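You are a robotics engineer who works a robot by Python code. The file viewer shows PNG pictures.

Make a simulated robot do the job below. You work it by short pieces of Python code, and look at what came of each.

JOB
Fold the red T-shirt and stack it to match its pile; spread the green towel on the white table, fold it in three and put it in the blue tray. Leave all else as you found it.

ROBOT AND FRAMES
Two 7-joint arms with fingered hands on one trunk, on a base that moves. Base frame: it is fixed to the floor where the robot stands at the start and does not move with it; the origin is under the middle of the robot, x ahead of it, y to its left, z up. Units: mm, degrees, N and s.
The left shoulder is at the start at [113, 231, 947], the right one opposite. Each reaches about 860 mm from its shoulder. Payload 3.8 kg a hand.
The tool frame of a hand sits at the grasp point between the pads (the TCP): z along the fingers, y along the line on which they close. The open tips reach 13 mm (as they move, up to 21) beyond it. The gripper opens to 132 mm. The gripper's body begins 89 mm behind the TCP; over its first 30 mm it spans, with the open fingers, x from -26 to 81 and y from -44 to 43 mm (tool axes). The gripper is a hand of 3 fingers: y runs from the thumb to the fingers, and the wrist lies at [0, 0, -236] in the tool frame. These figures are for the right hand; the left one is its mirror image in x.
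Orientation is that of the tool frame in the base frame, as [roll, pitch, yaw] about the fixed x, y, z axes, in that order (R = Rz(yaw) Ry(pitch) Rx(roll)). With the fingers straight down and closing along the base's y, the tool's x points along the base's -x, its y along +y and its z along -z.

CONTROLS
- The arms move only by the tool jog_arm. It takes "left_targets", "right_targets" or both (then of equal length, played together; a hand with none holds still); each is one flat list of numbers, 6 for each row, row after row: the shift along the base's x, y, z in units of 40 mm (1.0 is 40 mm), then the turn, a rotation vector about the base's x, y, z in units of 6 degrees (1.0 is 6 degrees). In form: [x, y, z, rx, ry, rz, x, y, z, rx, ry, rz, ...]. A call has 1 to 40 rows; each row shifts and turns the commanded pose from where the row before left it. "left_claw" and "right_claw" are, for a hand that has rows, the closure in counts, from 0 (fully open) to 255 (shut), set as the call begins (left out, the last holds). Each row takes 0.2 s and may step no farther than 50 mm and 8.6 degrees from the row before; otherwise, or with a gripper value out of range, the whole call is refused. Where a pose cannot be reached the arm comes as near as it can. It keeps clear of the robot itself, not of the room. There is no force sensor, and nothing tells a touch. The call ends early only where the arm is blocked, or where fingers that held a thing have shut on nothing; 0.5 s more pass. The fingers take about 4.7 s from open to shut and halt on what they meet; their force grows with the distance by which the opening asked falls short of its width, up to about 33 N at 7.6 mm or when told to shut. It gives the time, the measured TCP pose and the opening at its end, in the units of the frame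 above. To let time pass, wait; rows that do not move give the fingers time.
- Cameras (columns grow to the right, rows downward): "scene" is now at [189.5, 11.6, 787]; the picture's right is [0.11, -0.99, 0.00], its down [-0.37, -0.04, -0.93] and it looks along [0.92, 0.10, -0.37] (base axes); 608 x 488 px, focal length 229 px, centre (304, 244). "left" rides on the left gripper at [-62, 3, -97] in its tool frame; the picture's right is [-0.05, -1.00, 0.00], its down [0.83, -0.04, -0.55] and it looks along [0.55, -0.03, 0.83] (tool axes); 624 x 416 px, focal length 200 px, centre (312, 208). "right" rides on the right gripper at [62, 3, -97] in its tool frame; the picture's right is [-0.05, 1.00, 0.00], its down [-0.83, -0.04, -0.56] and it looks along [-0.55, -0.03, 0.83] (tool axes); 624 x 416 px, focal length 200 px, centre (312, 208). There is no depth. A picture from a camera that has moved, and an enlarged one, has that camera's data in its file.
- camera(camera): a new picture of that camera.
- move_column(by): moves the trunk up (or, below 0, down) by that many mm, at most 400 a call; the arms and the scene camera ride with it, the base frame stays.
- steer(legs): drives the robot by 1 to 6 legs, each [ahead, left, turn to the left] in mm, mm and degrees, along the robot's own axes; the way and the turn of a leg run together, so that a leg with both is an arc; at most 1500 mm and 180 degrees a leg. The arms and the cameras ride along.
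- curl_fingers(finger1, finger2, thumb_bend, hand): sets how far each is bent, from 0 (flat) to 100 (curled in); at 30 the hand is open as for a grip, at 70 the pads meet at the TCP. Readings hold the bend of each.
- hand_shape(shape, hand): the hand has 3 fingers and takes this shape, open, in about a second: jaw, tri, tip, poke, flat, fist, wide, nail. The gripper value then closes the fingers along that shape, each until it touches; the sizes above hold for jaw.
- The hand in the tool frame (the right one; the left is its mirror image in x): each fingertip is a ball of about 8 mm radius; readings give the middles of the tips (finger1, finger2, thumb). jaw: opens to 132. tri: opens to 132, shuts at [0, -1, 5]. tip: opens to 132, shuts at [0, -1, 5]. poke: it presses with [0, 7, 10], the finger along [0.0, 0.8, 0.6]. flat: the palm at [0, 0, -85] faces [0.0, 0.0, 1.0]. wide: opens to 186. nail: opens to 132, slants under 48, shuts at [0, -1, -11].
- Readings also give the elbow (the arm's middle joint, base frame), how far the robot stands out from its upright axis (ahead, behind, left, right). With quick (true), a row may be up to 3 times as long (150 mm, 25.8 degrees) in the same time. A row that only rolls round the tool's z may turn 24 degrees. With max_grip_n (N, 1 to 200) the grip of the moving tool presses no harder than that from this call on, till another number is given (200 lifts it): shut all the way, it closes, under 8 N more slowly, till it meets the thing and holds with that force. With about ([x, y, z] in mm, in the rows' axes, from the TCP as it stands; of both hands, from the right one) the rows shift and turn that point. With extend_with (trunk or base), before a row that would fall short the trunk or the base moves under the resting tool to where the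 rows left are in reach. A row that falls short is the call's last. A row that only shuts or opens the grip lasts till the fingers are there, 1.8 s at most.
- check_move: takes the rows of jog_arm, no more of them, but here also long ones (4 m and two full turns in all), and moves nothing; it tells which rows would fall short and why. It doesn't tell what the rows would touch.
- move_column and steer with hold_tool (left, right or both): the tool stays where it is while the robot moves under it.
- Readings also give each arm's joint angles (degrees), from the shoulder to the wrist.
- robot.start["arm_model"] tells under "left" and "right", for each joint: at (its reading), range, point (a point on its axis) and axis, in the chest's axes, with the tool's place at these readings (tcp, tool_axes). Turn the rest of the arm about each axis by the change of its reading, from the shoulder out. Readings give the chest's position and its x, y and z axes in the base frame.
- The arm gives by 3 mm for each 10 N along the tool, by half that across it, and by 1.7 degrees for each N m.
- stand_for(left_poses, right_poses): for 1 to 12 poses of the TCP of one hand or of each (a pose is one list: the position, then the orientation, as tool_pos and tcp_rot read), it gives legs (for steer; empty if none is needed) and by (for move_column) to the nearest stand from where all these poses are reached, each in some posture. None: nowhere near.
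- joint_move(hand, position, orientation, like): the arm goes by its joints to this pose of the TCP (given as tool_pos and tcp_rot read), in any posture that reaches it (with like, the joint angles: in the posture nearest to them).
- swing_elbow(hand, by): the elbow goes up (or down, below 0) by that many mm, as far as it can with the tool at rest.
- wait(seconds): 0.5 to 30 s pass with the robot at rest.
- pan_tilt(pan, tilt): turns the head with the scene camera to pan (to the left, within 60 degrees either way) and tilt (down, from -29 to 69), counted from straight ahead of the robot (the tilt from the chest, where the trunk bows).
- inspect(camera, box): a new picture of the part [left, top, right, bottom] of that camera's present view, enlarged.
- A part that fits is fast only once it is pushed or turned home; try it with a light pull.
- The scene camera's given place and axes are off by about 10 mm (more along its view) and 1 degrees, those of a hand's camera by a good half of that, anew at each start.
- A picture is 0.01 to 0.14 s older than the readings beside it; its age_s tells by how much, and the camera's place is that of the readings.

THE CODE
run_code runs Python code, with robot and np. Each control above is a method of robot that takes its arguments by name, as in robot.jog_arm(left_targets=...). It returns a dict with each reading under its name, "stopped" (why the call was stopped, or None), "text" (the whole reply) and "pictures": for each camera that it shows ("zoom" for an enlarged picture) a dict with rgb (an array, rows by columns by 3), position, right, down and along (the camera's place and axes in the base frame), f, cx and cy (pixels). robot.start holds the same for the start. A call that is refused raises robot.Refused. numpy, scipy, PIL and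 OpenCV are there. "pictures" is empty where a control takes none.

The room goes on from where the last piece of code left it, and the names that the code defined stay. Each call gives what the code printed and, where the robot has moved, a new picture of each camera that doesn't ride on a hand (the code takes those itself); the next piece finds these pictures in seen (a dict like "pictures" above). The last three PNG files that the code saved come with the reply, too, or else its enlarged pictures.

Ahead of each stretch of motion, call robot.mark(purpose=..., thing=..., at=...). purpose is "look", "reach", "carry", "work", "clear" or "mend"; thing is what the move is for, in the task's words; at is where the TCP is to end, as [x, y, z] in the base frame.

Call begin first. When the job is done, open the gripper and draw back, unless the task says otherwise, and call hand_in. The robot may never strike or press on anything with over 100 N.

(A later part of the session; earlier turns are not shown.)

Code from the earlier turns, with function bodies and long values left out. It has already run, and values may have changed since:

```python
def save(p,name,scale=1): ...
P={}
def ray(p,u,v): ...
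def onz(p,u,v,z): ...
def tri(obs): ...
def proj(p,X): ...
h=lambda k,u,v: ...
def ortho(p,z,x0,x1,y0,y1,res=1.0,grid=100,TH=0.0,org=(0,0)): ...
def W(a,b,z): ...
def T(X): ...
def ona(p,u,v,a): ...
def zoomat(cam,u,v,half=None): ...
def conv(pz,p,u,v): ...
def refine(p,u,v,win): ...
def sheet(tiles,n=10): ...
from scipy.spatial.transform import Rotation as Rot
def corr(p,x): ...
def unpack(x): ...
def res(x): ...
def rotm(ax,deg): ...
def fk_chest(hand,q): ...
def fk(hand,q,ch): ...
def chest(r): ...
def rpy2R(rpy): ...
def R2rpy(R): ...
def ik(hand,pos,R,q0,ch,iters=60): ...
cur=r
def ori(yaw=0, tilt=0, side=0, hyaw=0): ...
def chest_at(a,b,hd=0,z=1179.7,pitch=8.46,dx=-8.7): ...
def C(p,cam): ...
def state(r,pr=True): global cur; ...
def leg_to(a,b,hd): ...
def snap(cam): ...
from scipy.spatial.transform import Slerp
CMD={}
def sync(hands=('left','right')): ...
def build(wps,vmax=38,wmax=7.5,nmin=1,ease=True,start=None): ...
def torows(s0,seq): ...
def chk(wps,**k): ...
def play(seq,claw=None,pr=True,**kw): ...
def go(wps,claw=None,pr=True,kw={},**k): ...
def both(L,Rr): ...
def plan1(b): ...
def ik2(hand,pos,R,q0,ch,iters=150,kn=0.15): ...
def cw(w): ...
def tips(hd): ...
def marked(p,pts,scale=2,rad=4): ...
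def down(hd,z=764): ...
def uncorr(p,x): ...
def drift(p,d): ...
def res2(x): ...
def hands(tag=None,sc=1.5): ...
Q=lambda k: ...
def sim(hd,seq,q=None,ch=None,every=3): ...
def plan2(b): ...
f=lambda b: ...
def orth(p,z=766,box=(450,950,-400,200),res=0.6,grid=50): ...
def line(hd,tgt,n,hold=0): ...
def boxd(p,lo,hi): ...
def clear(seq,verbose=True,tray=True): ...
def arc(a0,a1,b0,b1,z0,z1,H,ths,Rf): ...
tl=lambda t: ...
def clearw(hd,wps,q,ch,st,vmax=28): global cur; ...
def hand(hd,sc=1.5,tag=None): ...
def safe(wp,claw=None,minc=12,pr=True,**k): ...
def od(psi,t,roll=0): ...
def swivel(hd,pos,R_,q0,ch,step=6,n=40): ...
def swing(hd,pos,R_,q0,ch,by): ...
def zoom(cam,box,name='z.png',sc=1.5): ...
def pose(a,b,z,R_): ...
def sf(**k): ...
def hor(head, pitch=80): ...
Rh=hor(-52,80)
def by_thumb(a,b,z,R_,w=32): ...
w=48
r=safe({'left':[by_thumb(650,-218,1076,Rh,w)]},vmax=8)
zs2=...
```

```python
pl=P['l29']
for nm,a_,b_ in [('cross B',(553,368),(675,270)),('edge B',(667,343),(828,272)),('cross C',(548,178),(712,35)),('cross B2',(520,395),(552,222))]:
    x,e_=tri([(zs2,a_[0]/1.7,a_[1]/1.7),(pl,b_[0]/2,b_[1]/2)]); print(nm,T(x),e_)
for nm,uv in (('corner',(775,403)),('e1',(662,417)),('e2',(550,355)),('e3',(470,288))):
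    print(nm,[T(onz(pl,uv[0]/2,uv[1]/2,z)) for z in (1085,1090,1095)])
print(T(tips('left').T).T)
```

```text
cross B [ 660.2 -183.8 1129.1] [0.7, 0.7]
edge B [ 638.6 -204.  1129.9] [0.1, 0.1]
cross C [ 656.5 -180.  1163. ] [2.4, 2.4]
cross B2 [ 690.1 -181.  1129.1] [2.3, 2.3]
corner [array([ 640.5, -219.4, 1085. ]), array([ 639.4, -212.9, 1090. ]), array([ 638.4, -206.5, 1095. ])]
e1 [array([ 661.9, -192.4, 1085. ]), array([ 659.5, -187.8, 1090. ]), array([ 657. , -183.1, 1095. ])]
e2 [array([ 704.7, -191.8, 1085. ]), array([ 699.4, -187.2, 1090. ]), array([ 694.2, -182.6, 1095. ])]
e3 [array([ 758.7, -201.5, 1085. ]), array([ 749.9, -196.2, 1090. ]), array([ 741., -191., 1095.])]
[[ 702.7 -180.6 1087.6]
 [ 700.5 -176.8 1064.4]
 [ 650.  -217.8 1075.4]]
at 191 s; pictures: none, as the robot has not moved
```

```python
w=62
r=safe({'left':[by_thumb(651,-220,1077,Rh,w),by_thumb(651,-220,1112,Rh,w)]},claw={'left':cw(w)},vmax=7)
if r:
    hand('left',2,'30'); zs2=zoom('scene',[250,70,400,230],'z2.png',1.7)
```

```text
left ikerr 0.1 {'shelf': (80, 7, 'finger'), 'lwall': (322, 2, 'fore0.0'), 'bwall': (331, 1, 'finger'), 'table': (111, 5, 'fore0.0')} end q [ 42.  -9.   2. 115.  36. -77.  65.] elb [347.8  12.7 922.6]
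8 rows: every row is in reach
left fingertips at the last pose, as now bent (base frame): [[732.0, -8.0, 1124.0], [728.0, -5.0, 1100.0], [689.0, -57.0, 1112.0]]
t 195.0 stopped None base [179.7, -108.9, 13.4] baseT [ 149.3 -147.8] trunk [-477.0, 4.0] out [580.0, 280.0, 320.0, 380.0]
  left [ 680.2 -192.1 1112.4] z [ 0.61 -0.78 -0.18] y [0.79 0.62 0.  ] w 61.5 q [ 42.  -9.   2. 115.  36. -77.  65.] elb [349.1  14.9 923. ]
  right [ 640.8 -210.1 1269.5] z [ 0.42 -0.   -0.91] y [-0.89  0.17 -0.42] w 0.0 q [ 126.   49.  -70.   87.   98.  -98. -103.] elb [ 431.3 -469.7 1381.9]
  err {'left': (array([ 0.5,  0.5, -0.3]), 0.1)}
  NOTE ["left joints allow a turn about the tool's z of: [360.0, -20.0]"]
at 195 s; pictures: scene, l.png, z2.png
```

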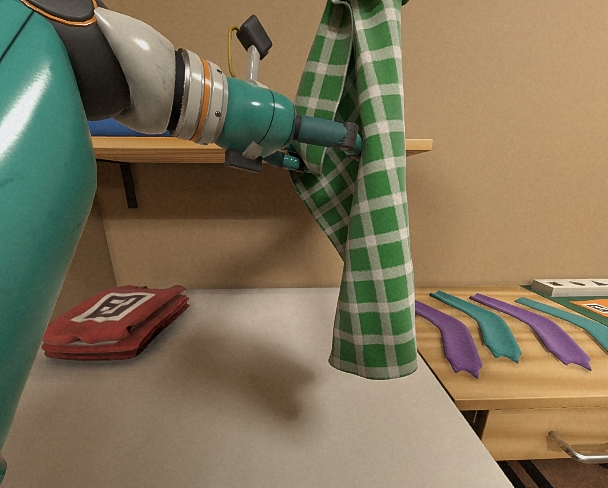

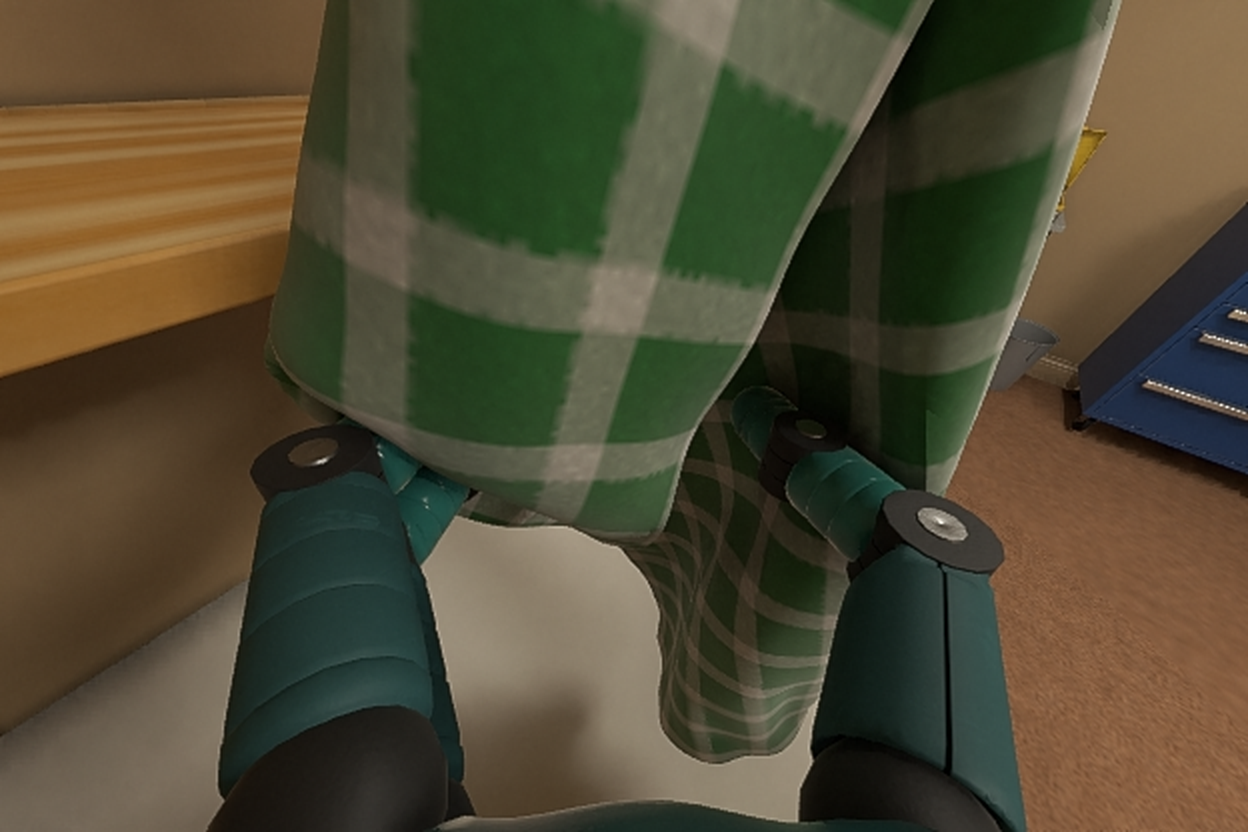

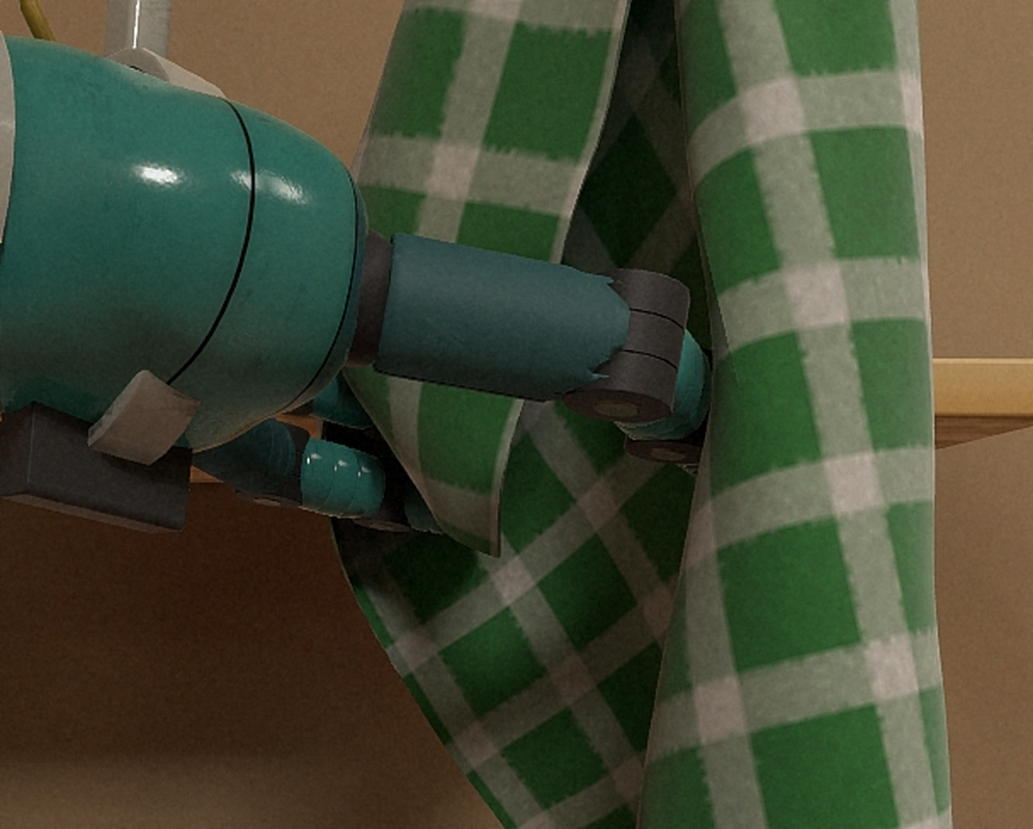

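```python
def rollz(R_,deg): return R_@rotm([0,0,1],deg)
Rr=CMD['right'][1]
wp=both([by_thumb(654,-195,1112,rollz(hor(-52,80),-14),w),by_thumb(657,-170,1112,rollz(hor(-50,80),-32),w),by_thumb(659,-145,1112,rollz(hor(-32,80),-32),w)],
        [(643,-185,1270,Rr),(646,-160,1270,Rr),(650,-140,1270,Rr)])
r=safe(wp,vmax=10,wmax=5)
if r:
    hand('left',2,'31'); zs2=zoom('scene',[200,70,350,230],'z2.png',1.7)
```

```text
left ikerr 0.2 {'shelf': (80, 0, 'finger'), 'lwall': (320, 7, 'wrist'), 'bwall': (331, 1, 'finger'), 'table': (111, 0, 'fore0.0')} end q [ 31. -16.   2. 129.  16. -76. 100.] elb [289.5  -9.8 897.7]
right ikerr 0.1 {'shelf': (198, 11, 'finger'), 'lwall': (494, 12, 'box'), 'bwall': (355, 12, 'finger'), 'table': (511, 12, 'finger')} end q [ 128.   37.  -72.   75.   97.  -98. -102.] elb [ 442.4 -401.2 1386.2]
13 rows: every row is in reach
left fingertips at the last pose, as now bent (base frame): [[694.0, 83.0, 1081.0], [686.0, 73.0, 1061.0], [675.0, 12.0, 1112.0]]
right fingertips at the last pose, as now bent (base frame): [[658.0, 4.0, 1260.0], [659.0, 28.0, 1263.0], [673.0, 16.0, 1269.0]]
t 199.1 stopped None base [179.7, -108.9, 13.4] baseT [ 149.3 -147.8] trunk [-477.0, 4.0] out [560.0, 280.0, 310.0, 320.0]
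  left [ 670.8 -112.2 1092.6] z [ 0.83 -0.53 -0.18] y [ 0.37  0.77 -0.52] w 61.8 q [ 31.  -9.  -2. 129.  18. -74. 107.] elb [299.3  25.8 892. ]
  right [ 650.3 -140.3 1269.8] z [ 0.43 -0.   -0.9 ] y [-0.89  0.17 -0.42] w 0.0 q [ 128.   37.  -72.   76.   96.  -98. -102.] elb [ 442.5 -401.3 1385.1]
  err {'left': (array([0.5, 0.4, 0.5]), 0.3), 'right': (array([ 0.3, -0.3, -0.2]), 0.4)}
  NOTE ["left joints allow a turn about the tool's z of: [360.0, 0.0]", "right joints allow a turn about the tool's z of: [280.0, -70.0]"]
at 200 s; pictures: scene, l.png, z2.png
```

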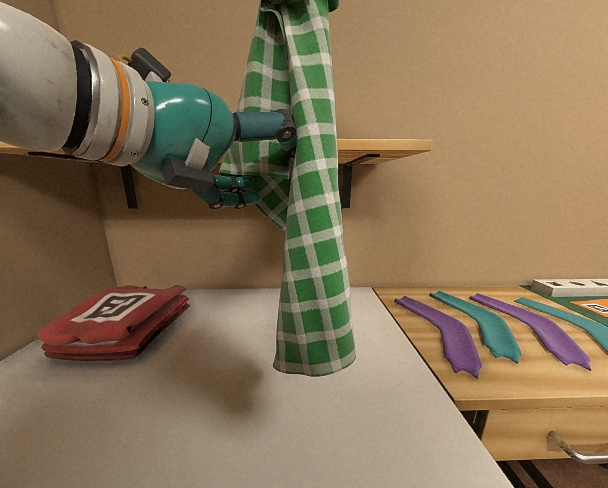

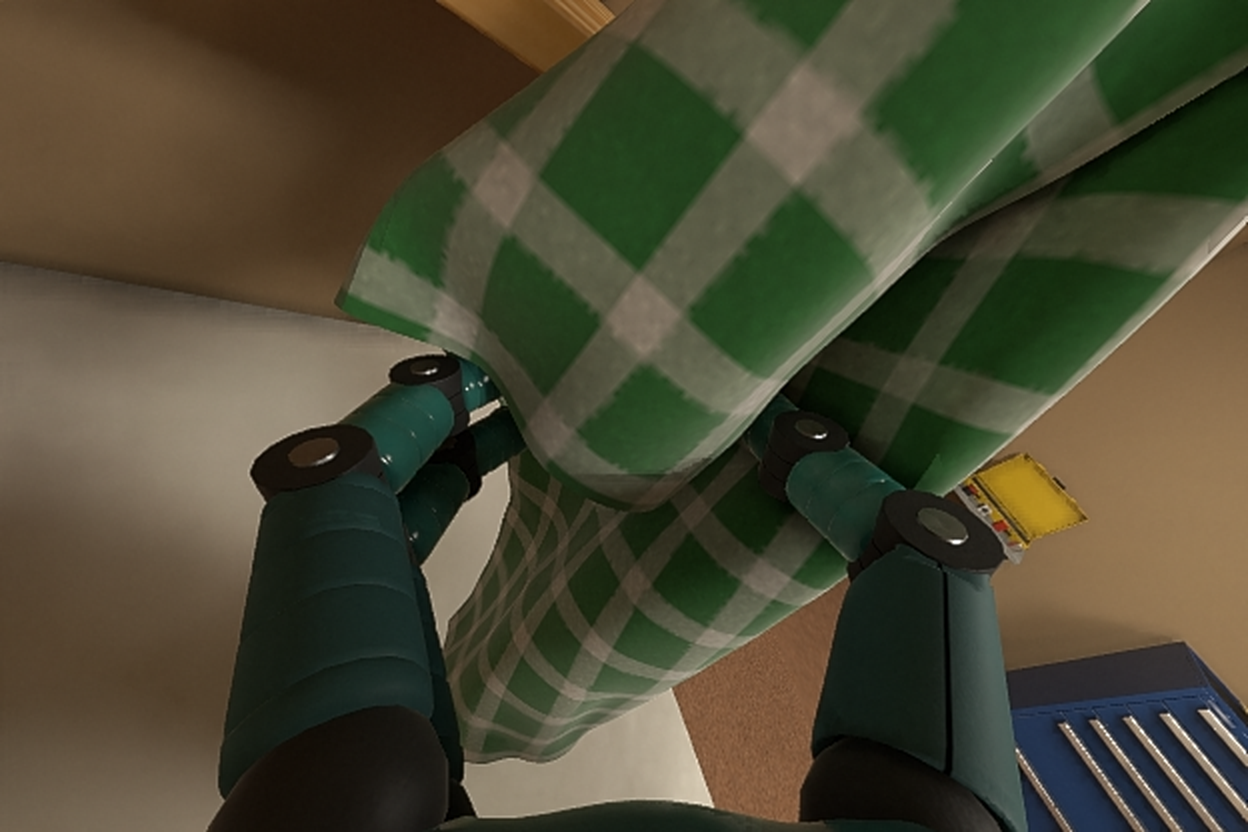

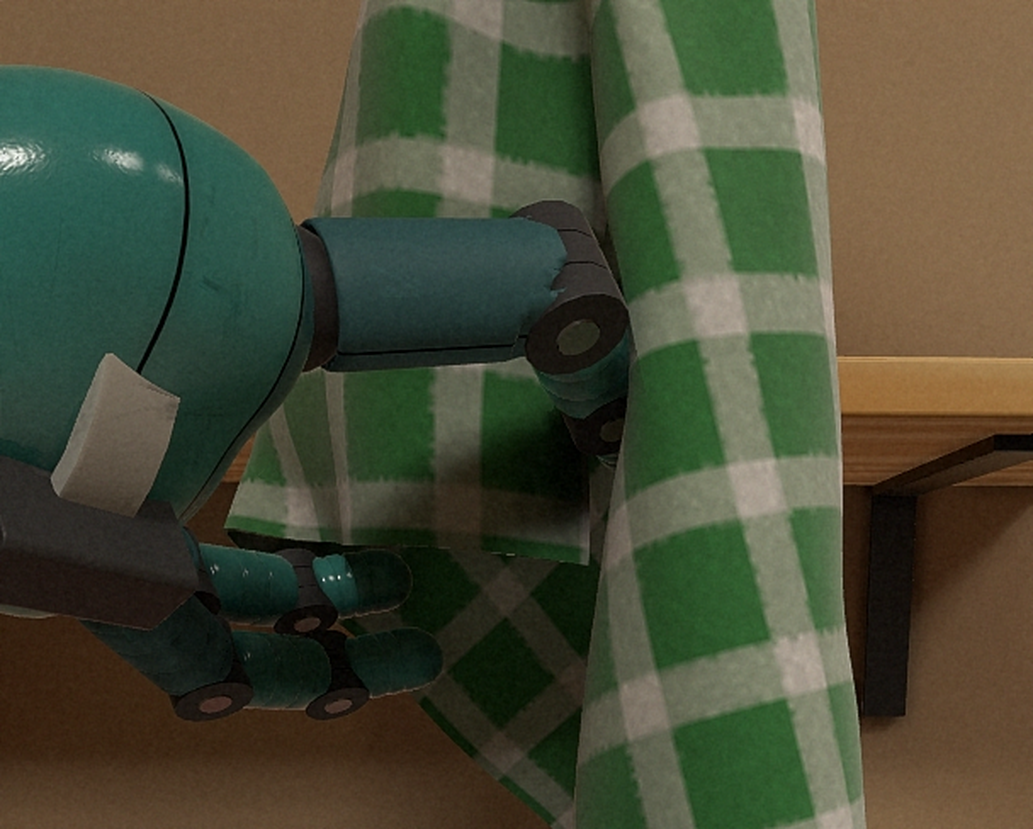

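```python
pl=P['l31']
for nm,a_,b_ in [('A',(455,515),(550,440)),('C',(467,170),(803,115)),('A2',(335,510),(455,318)),('corner',(586,562),(690,485)),('far edge',(226,530),(337,305))]:
    x,e_=tri([(zs2,a_[0]/1.7,a_[1]/1.7),(pl,b_[0]/2,b_[1]/2)]); print(nm,T(x),e_)
for uv in ((690,485),(640,512),(560,480),(510,410),(470,355),(337,305)):
    print(uv,[T(onz(pl,uv[0]/2,uv[1]/2,z)) for z in (1087,1092)])
print(T(tips('left').T).T, T(pl['position']))
```

```text
A [ 667.3  -93.7 1091.7] [9.5, 9.5]
C [ 686.5 -104.1 1172.9] [2.6, 2.6]
A2 [ 694.2  -64.5 1098.6] [2.7, 2.7]
corner [ 649.3 -132.5 1086.6] [0.0, 0.0]
far edge [ 692.8  -39.3 1095.1] [0.2, 0.2]
(690, 485) [array([ 649.1, -131.9, 1087. ]), array([ 647.1, -125.3, 1092. ])]
(640, 512) [array([ 643. , -106.4, 1087. ]), array([ 641.3, -101.5, 1092. ])]
(560, 480) [array([ 654.2,  -84.6, 1087. ]), array([ 651.8,  -81. , 1092. ])]
(510, 410) [array([ 674.8,  -76.3, 1087. ]), array([ 671.1,  -73.3, 1092. ])]
(470, 355) [array([ 692.1,  -69.1, 1087. ]), array([ 687.3,  -66.6, 1092. ])]
(337, 305) [array([ 701.6,  -40.6, 1087. ]), array([ 696.2,  -39.9, 1092. ])]
[[ 694.7  -80.9 1081.8]
 [ 684.4  -89.3 1061.5]
 [ 659.1 -144.6 1112.8]] [ 617.5  -29.6 1164.2]
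at 200 s; pictures: none, as the robot has not moved
```

```python
r=safe({'left':[by_thumb(664,-125,1112,rollz(hor(-32,80),-32),w),by_thumb(666,-103,1112,rollz(hor(-30,80),-32),w)]},vmax=9)
if r:
    hand('left',2,'32'); zs2=zoom('scene',[180,70,330,230],'z2.png',1.7)
```

```text
left ikerr 0.2 {'shelf': (124, 3, 'finger'), 'lwall': (296, 6, 'fore0.0'), 'bwall': (365, 3, 'finger'), 'table': (114, 4, 'fore0.0')} end q [ 31.  -6.   4. 130.  22. -75. 105.] elb [301.2  42.3 889.5]
7 rows: every row is in reach
left fingertips at the last pose, as now bent (base frame): [[688.0, 127.0, 1081.0], [681.0, 115.0, 1061.0], [672.0, 55.0, 1112.0]]
t 202.2 stopped None base [179.7, -108.9, 13.4] baseT [ 149.3 -147.8] trunk [-477.0, 4.0] out [560.0, 280.0, 310.0, 320.0]
  left [ 676.2  -70.2 1092. ] z [ 0.85 -0.5  -0.17] y [ 0.35  0.78 -0.52] w 61.8 q [ 31.  -6.   4. 130.  22. -75. 106.] elb [301.7  44.8 889.1]
  right [ 650.4 -140.3 1269.3] z [ 0.42  0.   -0.91] y [-0.89  0.17 -0.42] w 0.0 q [ 128.   37.  -72.   76.   96.  -98. -102.] elb [ 443.4 -401.6 1384.9]
  err {'left': (array([-0. ,  0. , -0.1]), 0.2)}
  NOTE ["left joints allow a turn about the tool's z of: [360.0, -10.0]"]
at 203 s; pictures: scene, l.png, z2.png
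```

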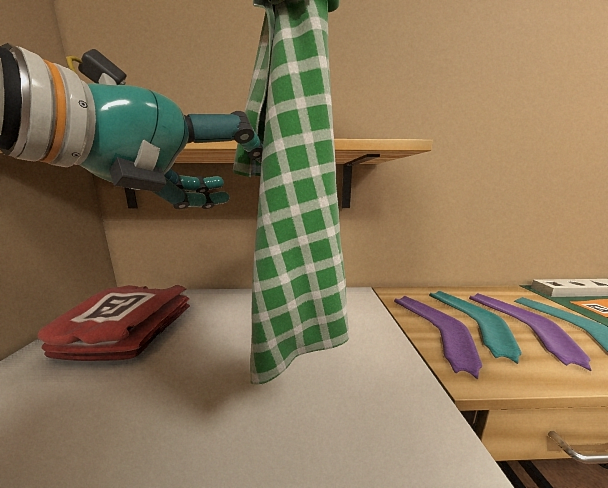

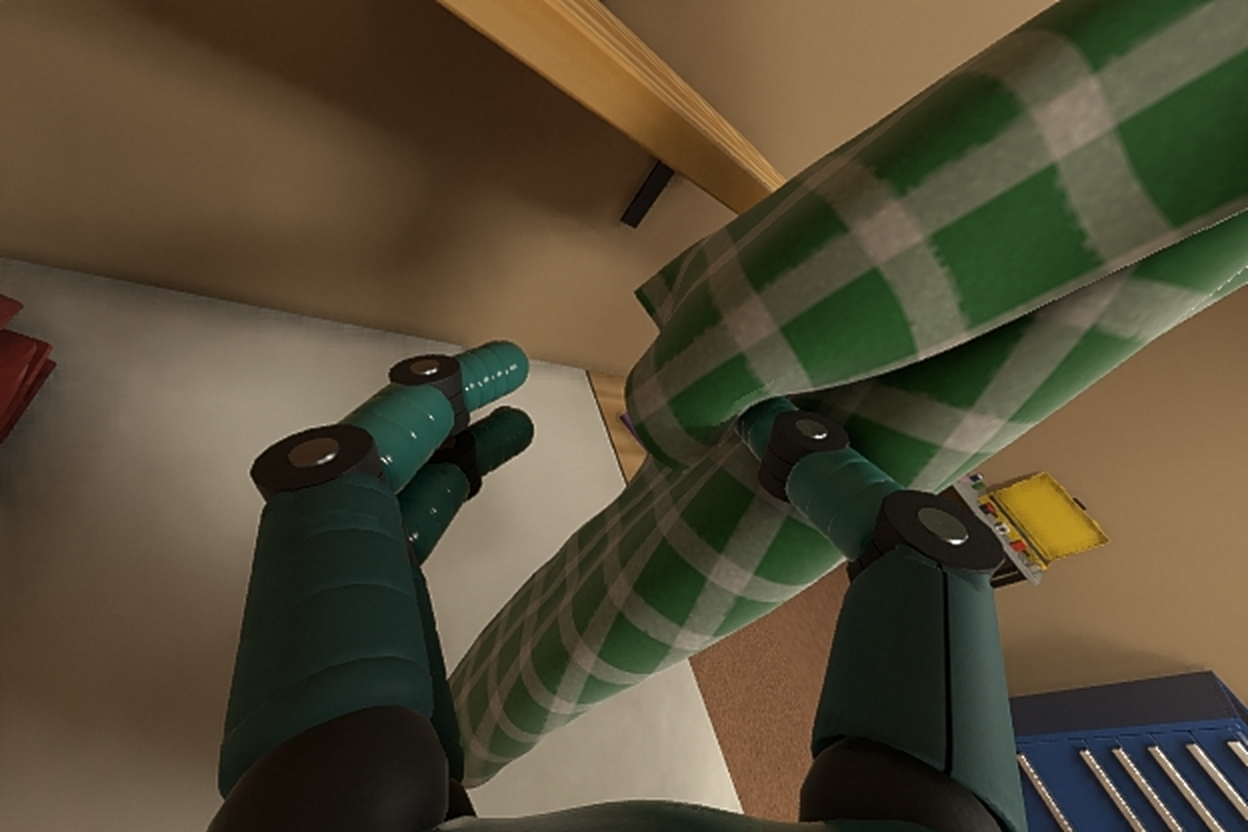

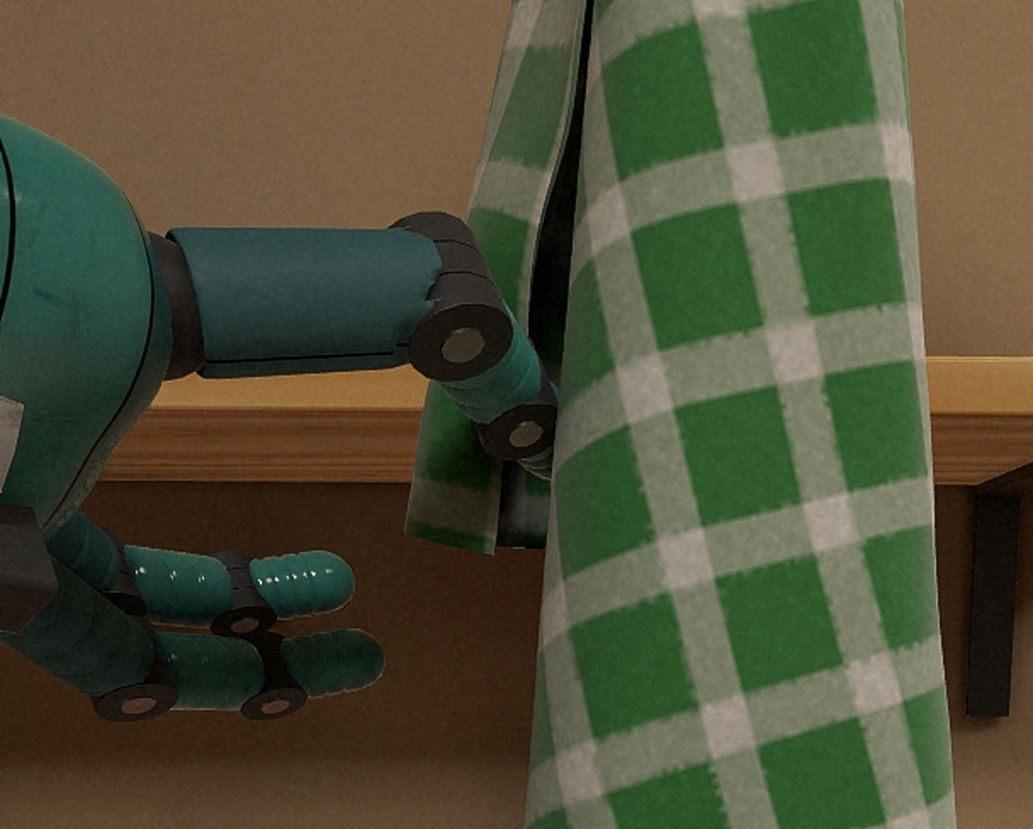

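```python
pl=P['l32']
for nm,a_,b_ in [('corner',(494,553),(692,468)),('bulge',(405,535),(628,405)),('edge mid',(533,215),(965,340))]:
    x,e_=tri([(zs2,a_[0]/1.7,a_[1]/1.7),(pl,b_[0]/2,b_[1]/2)]); print(nm,T(x),e_)
r=safe({'left':[by_thumb(668,-111,1111,rollz(hor(-29,80),-16),w),by_thumb(678,-112,1109,rollz(hor(-28,80),0),w)]},vmax=8,wmax=5)
if r:
    hand('left',2,'33'); zs2=zoom('scene',[180,70,330,230],'z2.png',1.7); print(T(tips('left').T).T)
```

```text
corner [ 658.7  -88.  1089.8] [1.5, 1.5]
bulge [ 676.2  -63.8 1095. ] [2.3, 2.3]
edge mid [ 651.2 -100.6 1159.8] [3.3, 3.3]
left ikerr 0.1 {'shelf': (94, 8, 'finger'), 'lwall': (237, 8, 'fore0.0'), 'bwall': (345, 8, 'finger'), 'table': (102, 8, 'fore0.0')} end q [ 35.   6.  -4. 127.  19. -71.  89.] elb [334.1 100.8 902.8]
9 rows: every row is in reach
left fingertips at the last pose, as now bent (base frame): [[709.0, 125.0, 1121.0], [705.0, 126.0, 1097.0], [686.0, 49.0, 1109.0]]
t 206.8 stopped None base [179.7, -108.9, 13.4] baseT [ 149.3 -147.8] trunk [-477.0, 4.0] out [580.0, 280.0, 310.0, 320.0]
  left [ 694.1  -74.8 1109.6] z [ 0.87 -0.46 -0.18] y [0.47 0.88 0.  ] w 61.8 q [ 35.   7.  -4. 127.  19. -71.  90.] elb [335.8 105.6 903.9]
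  right [ 650.5 -140.3 1269.3] z [ 0.42 -0.   -0.91] y [-0.89  0.17 -0.42] w 0.0 q [ 128.   37.  -71.   76.   96.  -98. -102.] elb [ 443.4 -401.6 1384.9]
  err {'left': (array([ 1. ,  0.5, -0.1]), 0.3)}
  NOTE ["left joints allow a turn about the tool's z of: [360.0, -50.0]"]
[[ 718.8  -44.2 1120.9]
 [ 714.6  -41.6 1097.1]
 [ 678.7 -111.7 1108.9]]
at 207 s; pictures: scene, l.png, z2.png
```

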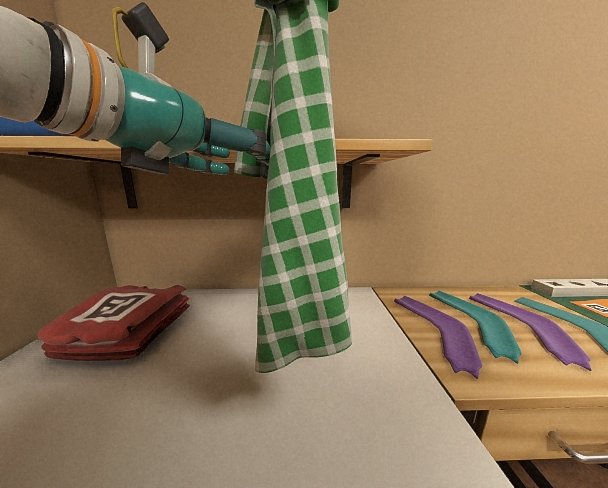

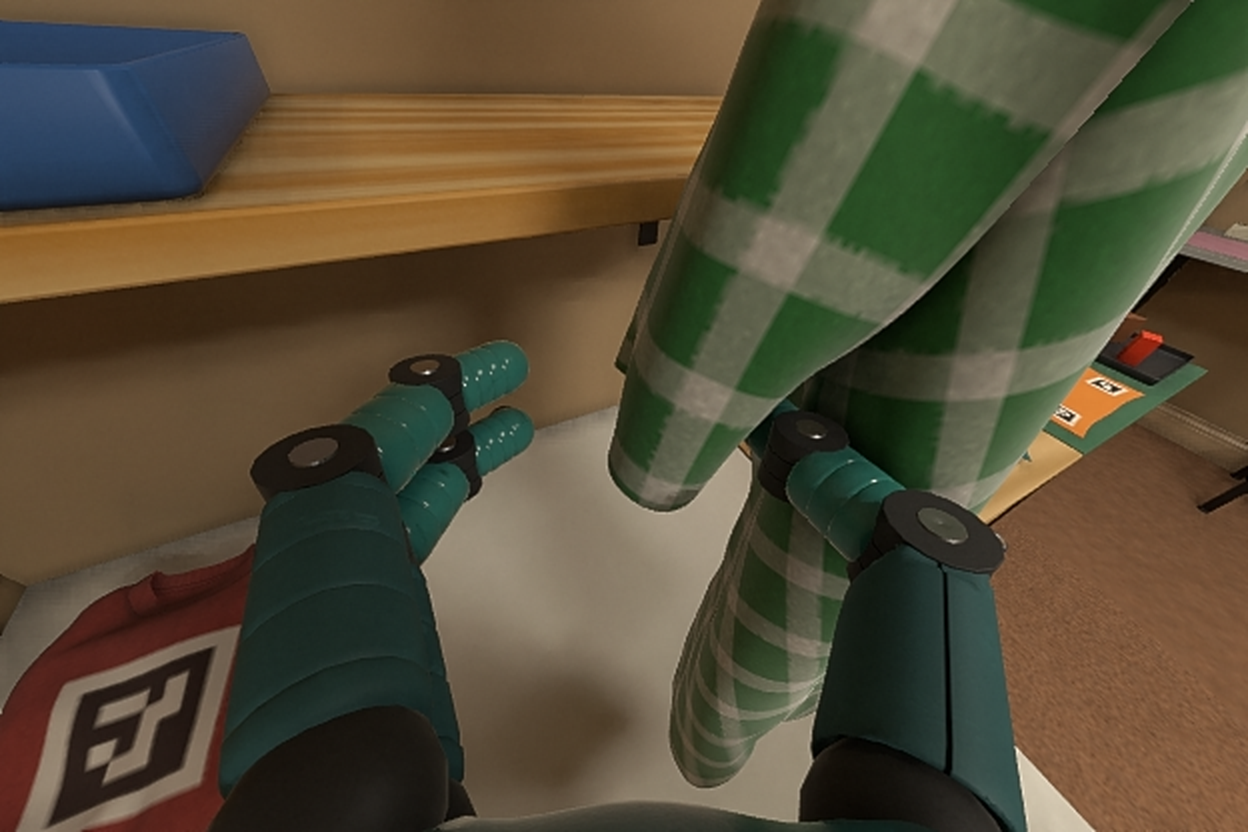

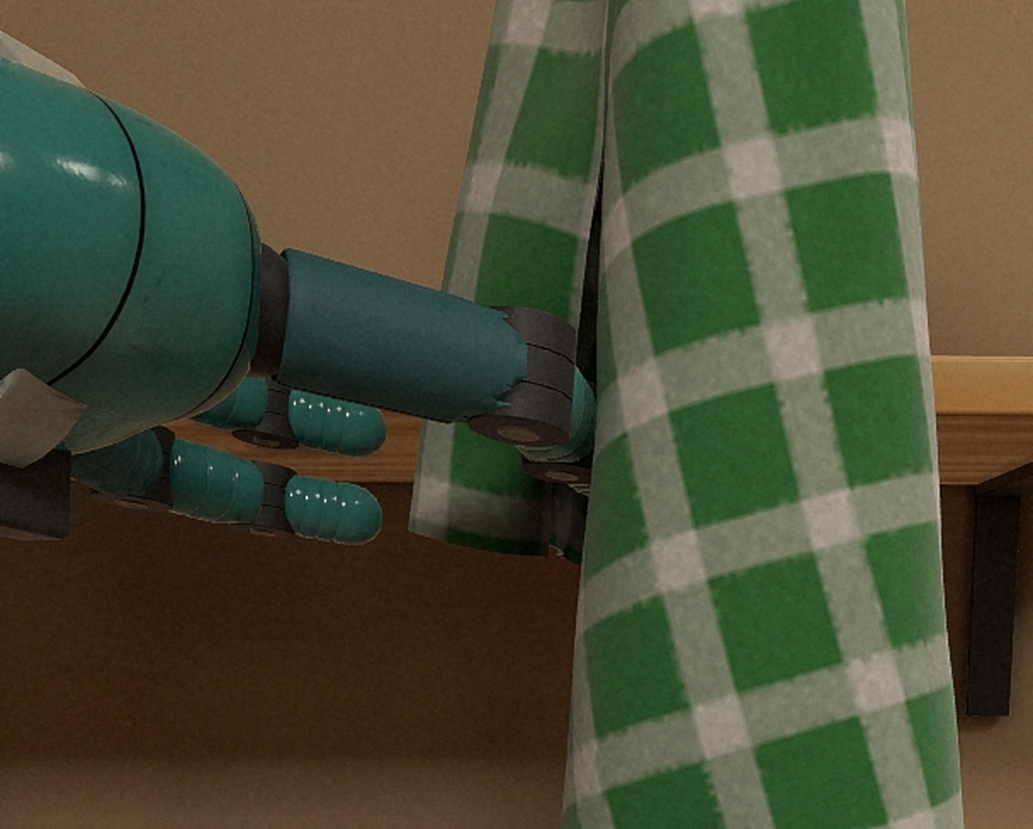

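```python
wp=both([by_thumb(679,-92,1109,hor(-18,80),48),by_thumb(680,-68,1109,hor(-10,80),26),by_thumb(680,-50,1109,hor(-8,80),0)],
        [(651,-122,1270,Rr),(652,-102,1270,Rr),(652,-92,1270,Rr)])
sq=build(wp,nmin=12,ease=False); clear(sq); c=chk(wp,nmin=12,ease=False)
if 'every row' in c['text']:
    r=play(sq,claw={'left':255},max_grip_n=14)
    hand('left',2,'34'); zs2=zoom('scene',[130,60,300,230],'z2.png',1.7); print(cur['left_fingertips'],cur['right_fingertips'])
```

```text
left ikerr 0.2 {'shelf': (97, 0, 'finger'), 'lwall': (237, 0, 'fore0.0'), 'bwall': (348, 0, 'finger'), 'table': (102, 0, 'fore0.0')} end q [ 32.  -2. -11. 133. -12. -77.  98.] elb [311.5  57.1 892.1]
right ikerr 0.1 {'shelf': (197, 6, 'finger'), 'lwall': (446, 11, 'box'), 'bwall': (353, 11, 'finger'), 'table': (511, 11, 'finger')} end q [ 130.   28.  -72.   66.   96.  -98. -103.] elb [ 441.6 -351.9 1385.6]
12 rows: every row is in reach
left fingertips at the last pose, as now bent (base frame): [[672.0, 158.0, 1121.0], [668.0, 157.0, 1097.0], [676.0, 79.0, 1109.0]]
right fingertips at the last pose, as now bent (base frame): [[649.0, 51.0, 1260.0], [650.0, 75.0, 1263.0], [664.0, 63.0, 1269.0]]
t 210.3 stopped None base [179.7, -108.9, 13.4] baseT [ 149.3 -147.8] trunk [-477.0, 4.0] out [550.0, 280.0, 310.0, 300.0]
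  left [ 677.2  -40.7 1109.8] z [ 0.98 -0.14 -0.17] y [0.14 0.99 0.  ] w 0.0 q [ 32.  -2. -10. 133. -12. -77.  98.] elb [310.2  55.1 891.9]
  right [ 652.3  -91.7 1269.7] z [ 0.42 -0.   -0.91] y [-0.89  0.17 -0.42] w 0.0 q [ 130.   28.  -72.   66.   95.  -98. -103.] elb [ 443.1 -352.1 1384.3]
  err {'left': (array([-0.1,  0.3,  0.1]), 0.1), 'right': (array([ 0.3,  0.3, -0.3]), 0.3)}
  NOTE ["left joints allow a turn about the tool's z of: [360.0, -20.0]", "right joints allow a turn about the tool's z of: [280.0, -70.0]"]
[[-11.7, 7.2, 7.0], [12.6, 7.4, 6.5], [0.1, -6.9, 6.4]] [[11.9, 11.0, 5.2], [-12.2, 8.7, 4.7], [0.5, -6.3, 4.0]]
at 211 s; pictures: scene, l.png, z2.png
```

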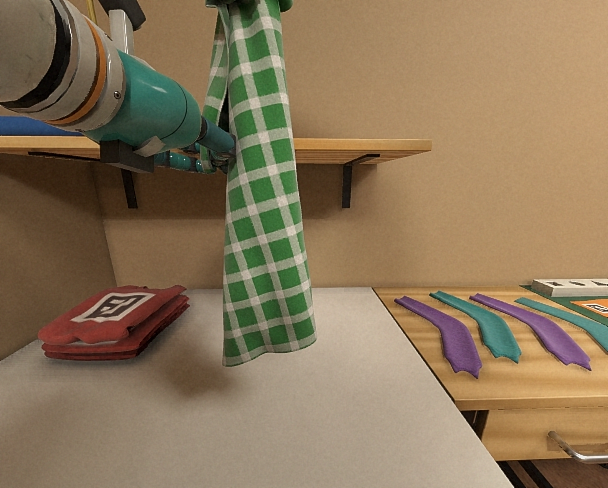

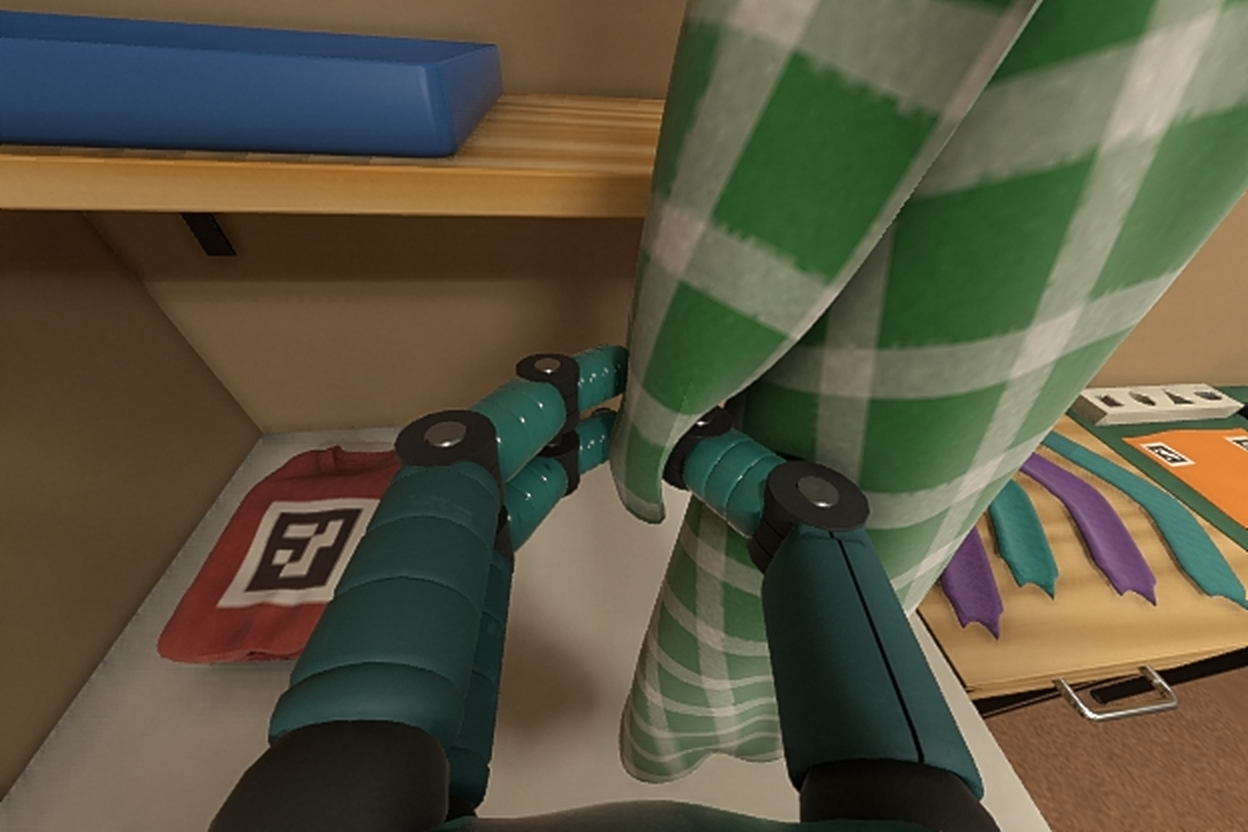

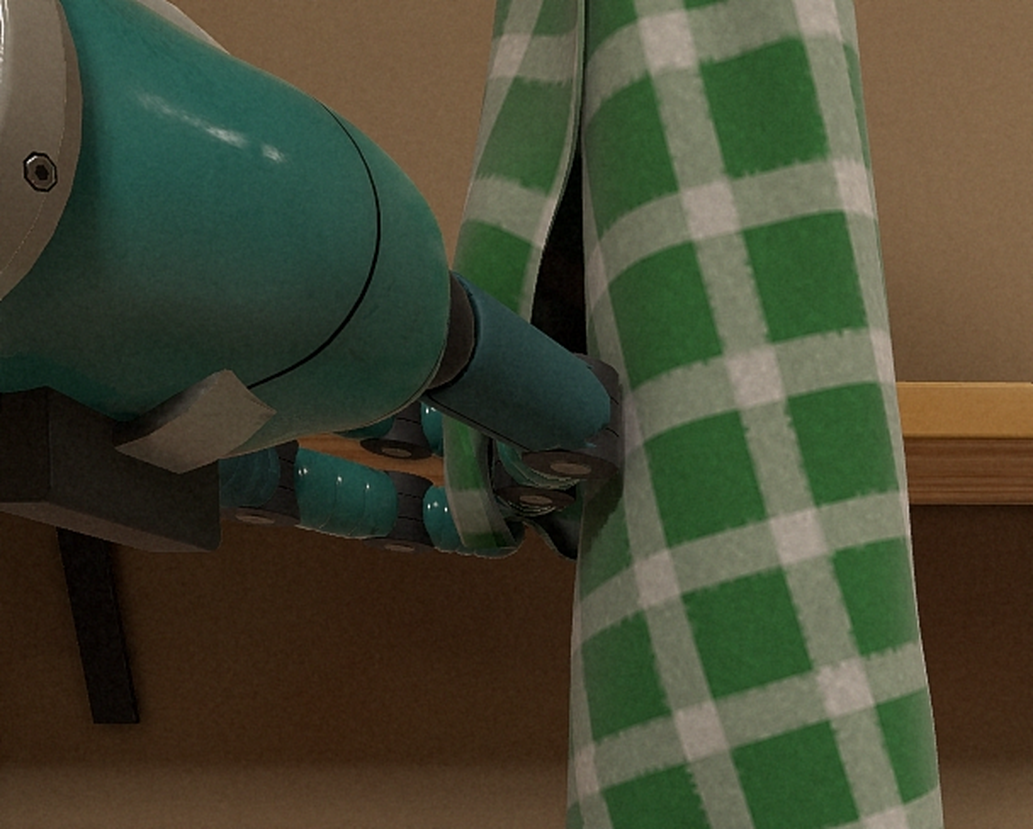

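```python
robot.mark(purpose="work",thing="green towel",at=W(860,0,790).tolist())
def mix(R1,R2,t): return Slerp([0,1],Rot.from_matrix(np.array([R1,R2])))(t).as_matrix()
RL0=CMD['left'][1]; RL1=ori(0,32,-15); RR0=CMD['right'][1]; RR1=ori(160,28,12)
WL=[];WR=[]
for t,ang,(ca,cb,cz) in [(.25,38,(662,-72,1192)),(.5,56,(652,-85,1196)),(.75,74,(640,-95,1198)),(1,90,(625,-100,1195))]:
    d=84*np.array([0.08*(1-t),np.sin(np.radians(ang)),-np.cos(np.radians(ang))])
    WL.append((ca+d[0],cb+d[1],cz+d[2],mix(RL0,RL1,t))); WR.append((ca-d[0],cb-d[1],cz-d[2],mix(RR0,RR1,t)))
r=safe(both(WL,WR),vmax=20,wmax=6.5)
if r:
    state(robot.wait(seconds=1),False)
    hands('35'); P['s35']=snap('scene'); save(P['s35'],'s.png',2); print(cur['left_fingertips'],cur['right_fingertips'])
```

```text
left ikerr 0.3 {'shelf': (126, 4, 'finger'), 'lwall': (96, 14, 'fore0.0'), 'bwall': (375, 10, 'finger'), 'table': (102, 2, 'fore0.0')} end q [  80.   48.  -20.  115.   72. -113.   72.] elb [ 460.5  242.1 1175.4]
right ikerr 0.3 {'shelf': (163, 14, 'finger'), 'lwall': (450, 0, 'box'), 'bwall': (348, 2, 'finger'), 'table': (436, 14, 'finger')} end q [115.  54. -67. 106.  91. -84. -77.] elb [ 441.8 -510.7 1336.1]
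15 rows: every row is in reach
left fingertips at the last pose, as now bent (base frame): [[623.0, 121.0, 1196.0], [617.0, 143.0, 1190.0], [611.0, 128.0, 1188.0]]
right fingertips at the last pose, as now bent (base frame): [[642.0, -40.0, 1182.0], [647.0, -19.0, 1192.0], [659.0, -33.0, 1194.0]]
t 214.3 stopped None base [179.7, -108.9, 13.4] baseT [ 149.3 -147.8] trunk [-477.0, 4.0] out [510.0, 280.0, 470.0, 420.0]
  left [ 625.8  -16.6 1195.3] z [ 0.53 -0.22 -0.82] y [0.85 0.14 0.51] w 0.0 q [  80.   48.  -20.  115.   72. -113.   72.] elb [ 459.4  243.5 1178.1]
  right [ 625.8 -184.1 1194.7] z [ 0.47  0.18 -0.86] y [-0.83  0.43 -0.36] w 0.0 q [116.  54. -69. 106.  92. -83. -77.] elb [ 439.9 -511.  1340. ]
  err {'left': (array([ 0.8, -0.6,  0.3]), 0.3), 'right': (array([ 0.8, -0.1, -0.3]), 0.2)}
  NOTE ["left joints allow a turn about the tool's z of: [240.0, -100.0]", "right joints allow a turn about the tool's z of: [250.0, -90.0]"]
[[-12.1, 5.8, 6.0], [10.9, 6.3, 6.4], [-0.5, -2.5, 4.0]] [[11.9, 11.0, 5.2], [-12.2, 8.7, 4.7], [0.5, -6.3, 4.0]]
at 216 s; pictures: scene, h.png, s.png
```

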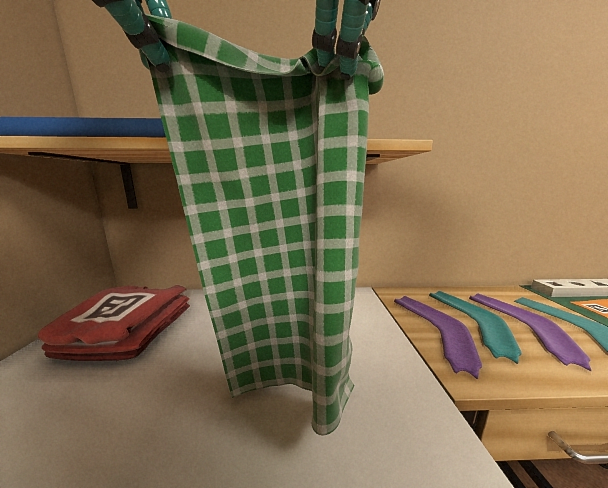

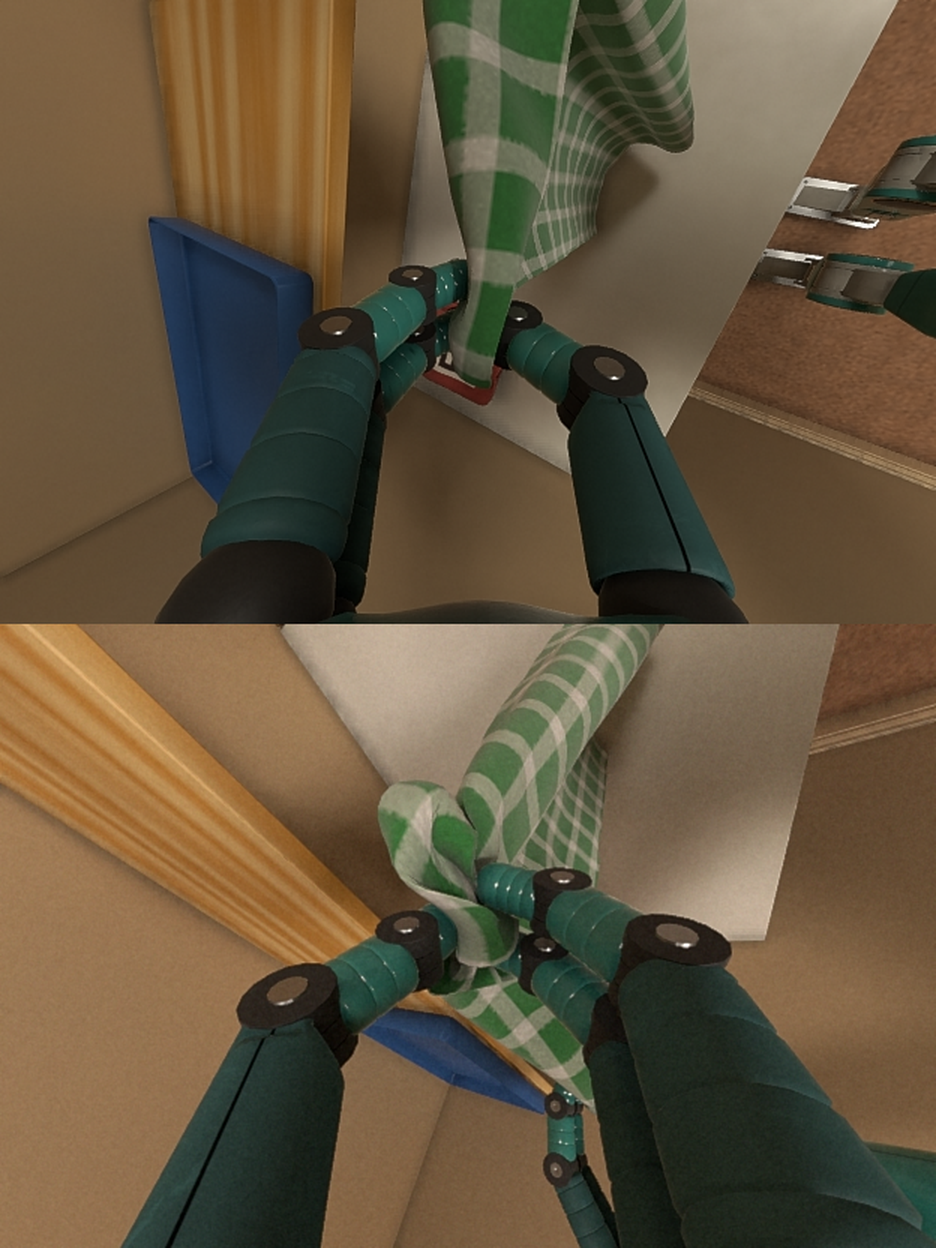

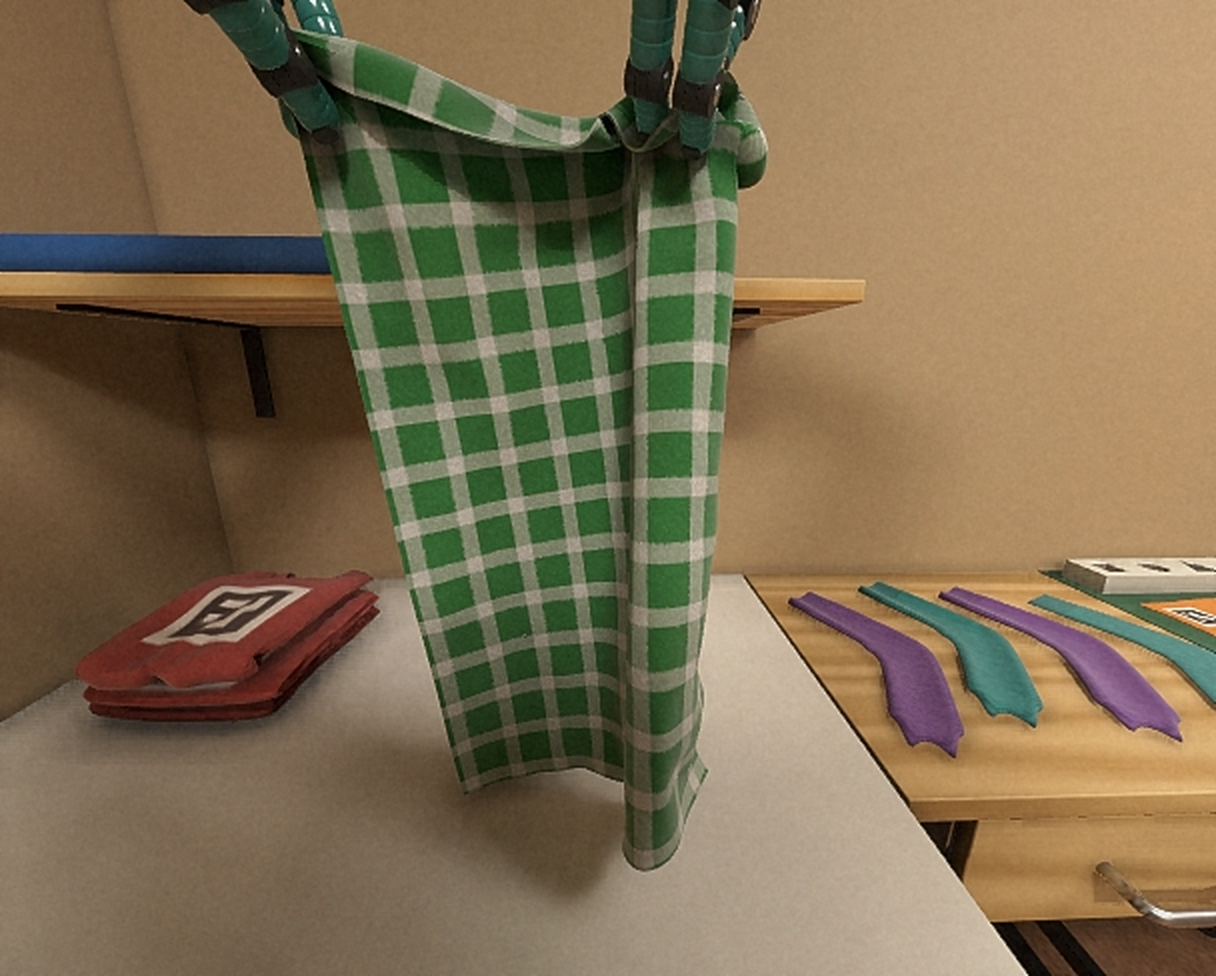

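```python
WL=[(560,0,1200,ori(0,24,-6)),(482,12,1195,ori(0,17,0))]; WR=[(560,-166,1200,ori(135,22,12)),(482,-153,1195,ori(108,16,12))]
WL2=[(486,14,1168,ori(0,18)),(530,16,1135,ori(0,20)),(650,18,1020,ori(0,27)),(780,18,890,ori(0,37)),(850,18,820,ori(0,42)),(882,18,795,ori(0,44))]
WR2=[(486,-151,1168,ori(108,17,12)),(530,-149,1135,ori(108,19,12)),(650,-147,1020,ori(108,27,13)),(780,-147,890,ori(108,37,15)),(850,-147,823,ori(108,42,16)),(882,-147,800,ori(108,44,16))]
clear(build(both(WL+WL2,WR+WR2),vmax=28)); chk(both(WL+WL2,WR+WR2),vmax=28)
sq=build(both(WL,WR),vmax=18); o=clear(sq)
if min(v[0] for hd in o for k,v in o[hd].items())>=12:
    r=play(sq,claw={'left':255,'right':255},max_grip_n=9); state(robot.pan_tilt(pan=0,tilt=35),False)
    hands('36'); print(cur['left_fingertips'],cur['right_fingertips'])
```

```text
left ikerr 0.1 {'shelf': (96, 18, 'finger'), 'lwall': (52, 9, 'fore0.0'), 'bwall': (136, 29, 'finger'), 'table': (22, 29, 'finger')} end q [ 57.  13. -18.  47.   9. -49.  26.] elb [432.3 103.1 992. ]
right ikerr 0.2 {'shelf': (99, 21, 'box'), 'lwall': (499, 27, 'finger'), 'bwall': (167, 29, 'finger'), 'table': (39, 29, 'cam')} end q [ 81.   7. -90.  23.  65. -25. -46.] elb [ 470.7 -317.7 1078. ]
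30 rows: every row is in reach
left fingertips at the last pose, as now bent (base frame): [[865.0, 214.0, 795.0], [860.0, 237.0, 795.0], [855.0, 224.0, 790.0]]
right fingertips at the last pose, as now bent (base frame): [[883.0, 71.0, 788.0], [900.0, 75.0, 805.0], [898.0, 58.0, 797.0]]
left ikerr 0.2 {'shelf': (163, 0, 'finger'), 'lwall': (57, 10, 'fore0.0'), 'bwall': (384, 0, 'finger'), 'table': (350, 0, 'fore0.0')} end q [ 100.   64.  -38.  126.  109. -113.   89.] elb [ 417.9  281.  1290.4]
right ikerr 0.1 {'shelf': (167, 0, 'finger'), 'lwall': (506, 10, 'finger'), 'bwall': (390, 0, 'finger'), 'table': (438, 0, 'finger')} end q [123.  53. -66. 118. 110. -85. -10.] elb [ 425.8 -496.2 1374.8]
t 218.9 stopped None base [179.6, -108.9, 13.4] baseT [ 149.2 -147.8] trunk [-477.0, 4.0] out [370.0, 280.0, 510.0, 410.0]
  left [ 482.3   12.  1195.2] z [ 0.29  0.   -0.96] y [0.96 0.01 0.29] w 0.0 q [ 108.   70.  -50.  127.  112. -105.   86.] elb [ 390.4  294.  1325. ]
  right [ 481.6 -153.1 1194.2] z [ 0.27  0.2  -0.94] y [-0.3   0.95  0.12] w 0.0 q [124.  54. -67. 118. 110. -84. -11.] elb [ 422.7 -497.4 1378.1]
  err {'left': (array([0.3, 0. , 0.2]), 0.3), 'right': (array([-0.4, -0.1, -0.8]), 0.3)}
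  NOTE ["left joints allow a turn about the tool's z of: [260.0, -90.0]", "right joints allow a turn about the tool's z of: [210.0, -160.0]"]
[[-12.1, 5.8, 6.0], [10.9, 6.3, 6.4], [-0.5, -2.5, 4.0]] [[12.8, 10.5, 5.8], [-11.5, 8.1, 6.0], [0.5, -6.3, 4.0]]
at 220 s; pictures: scene, h.png
```

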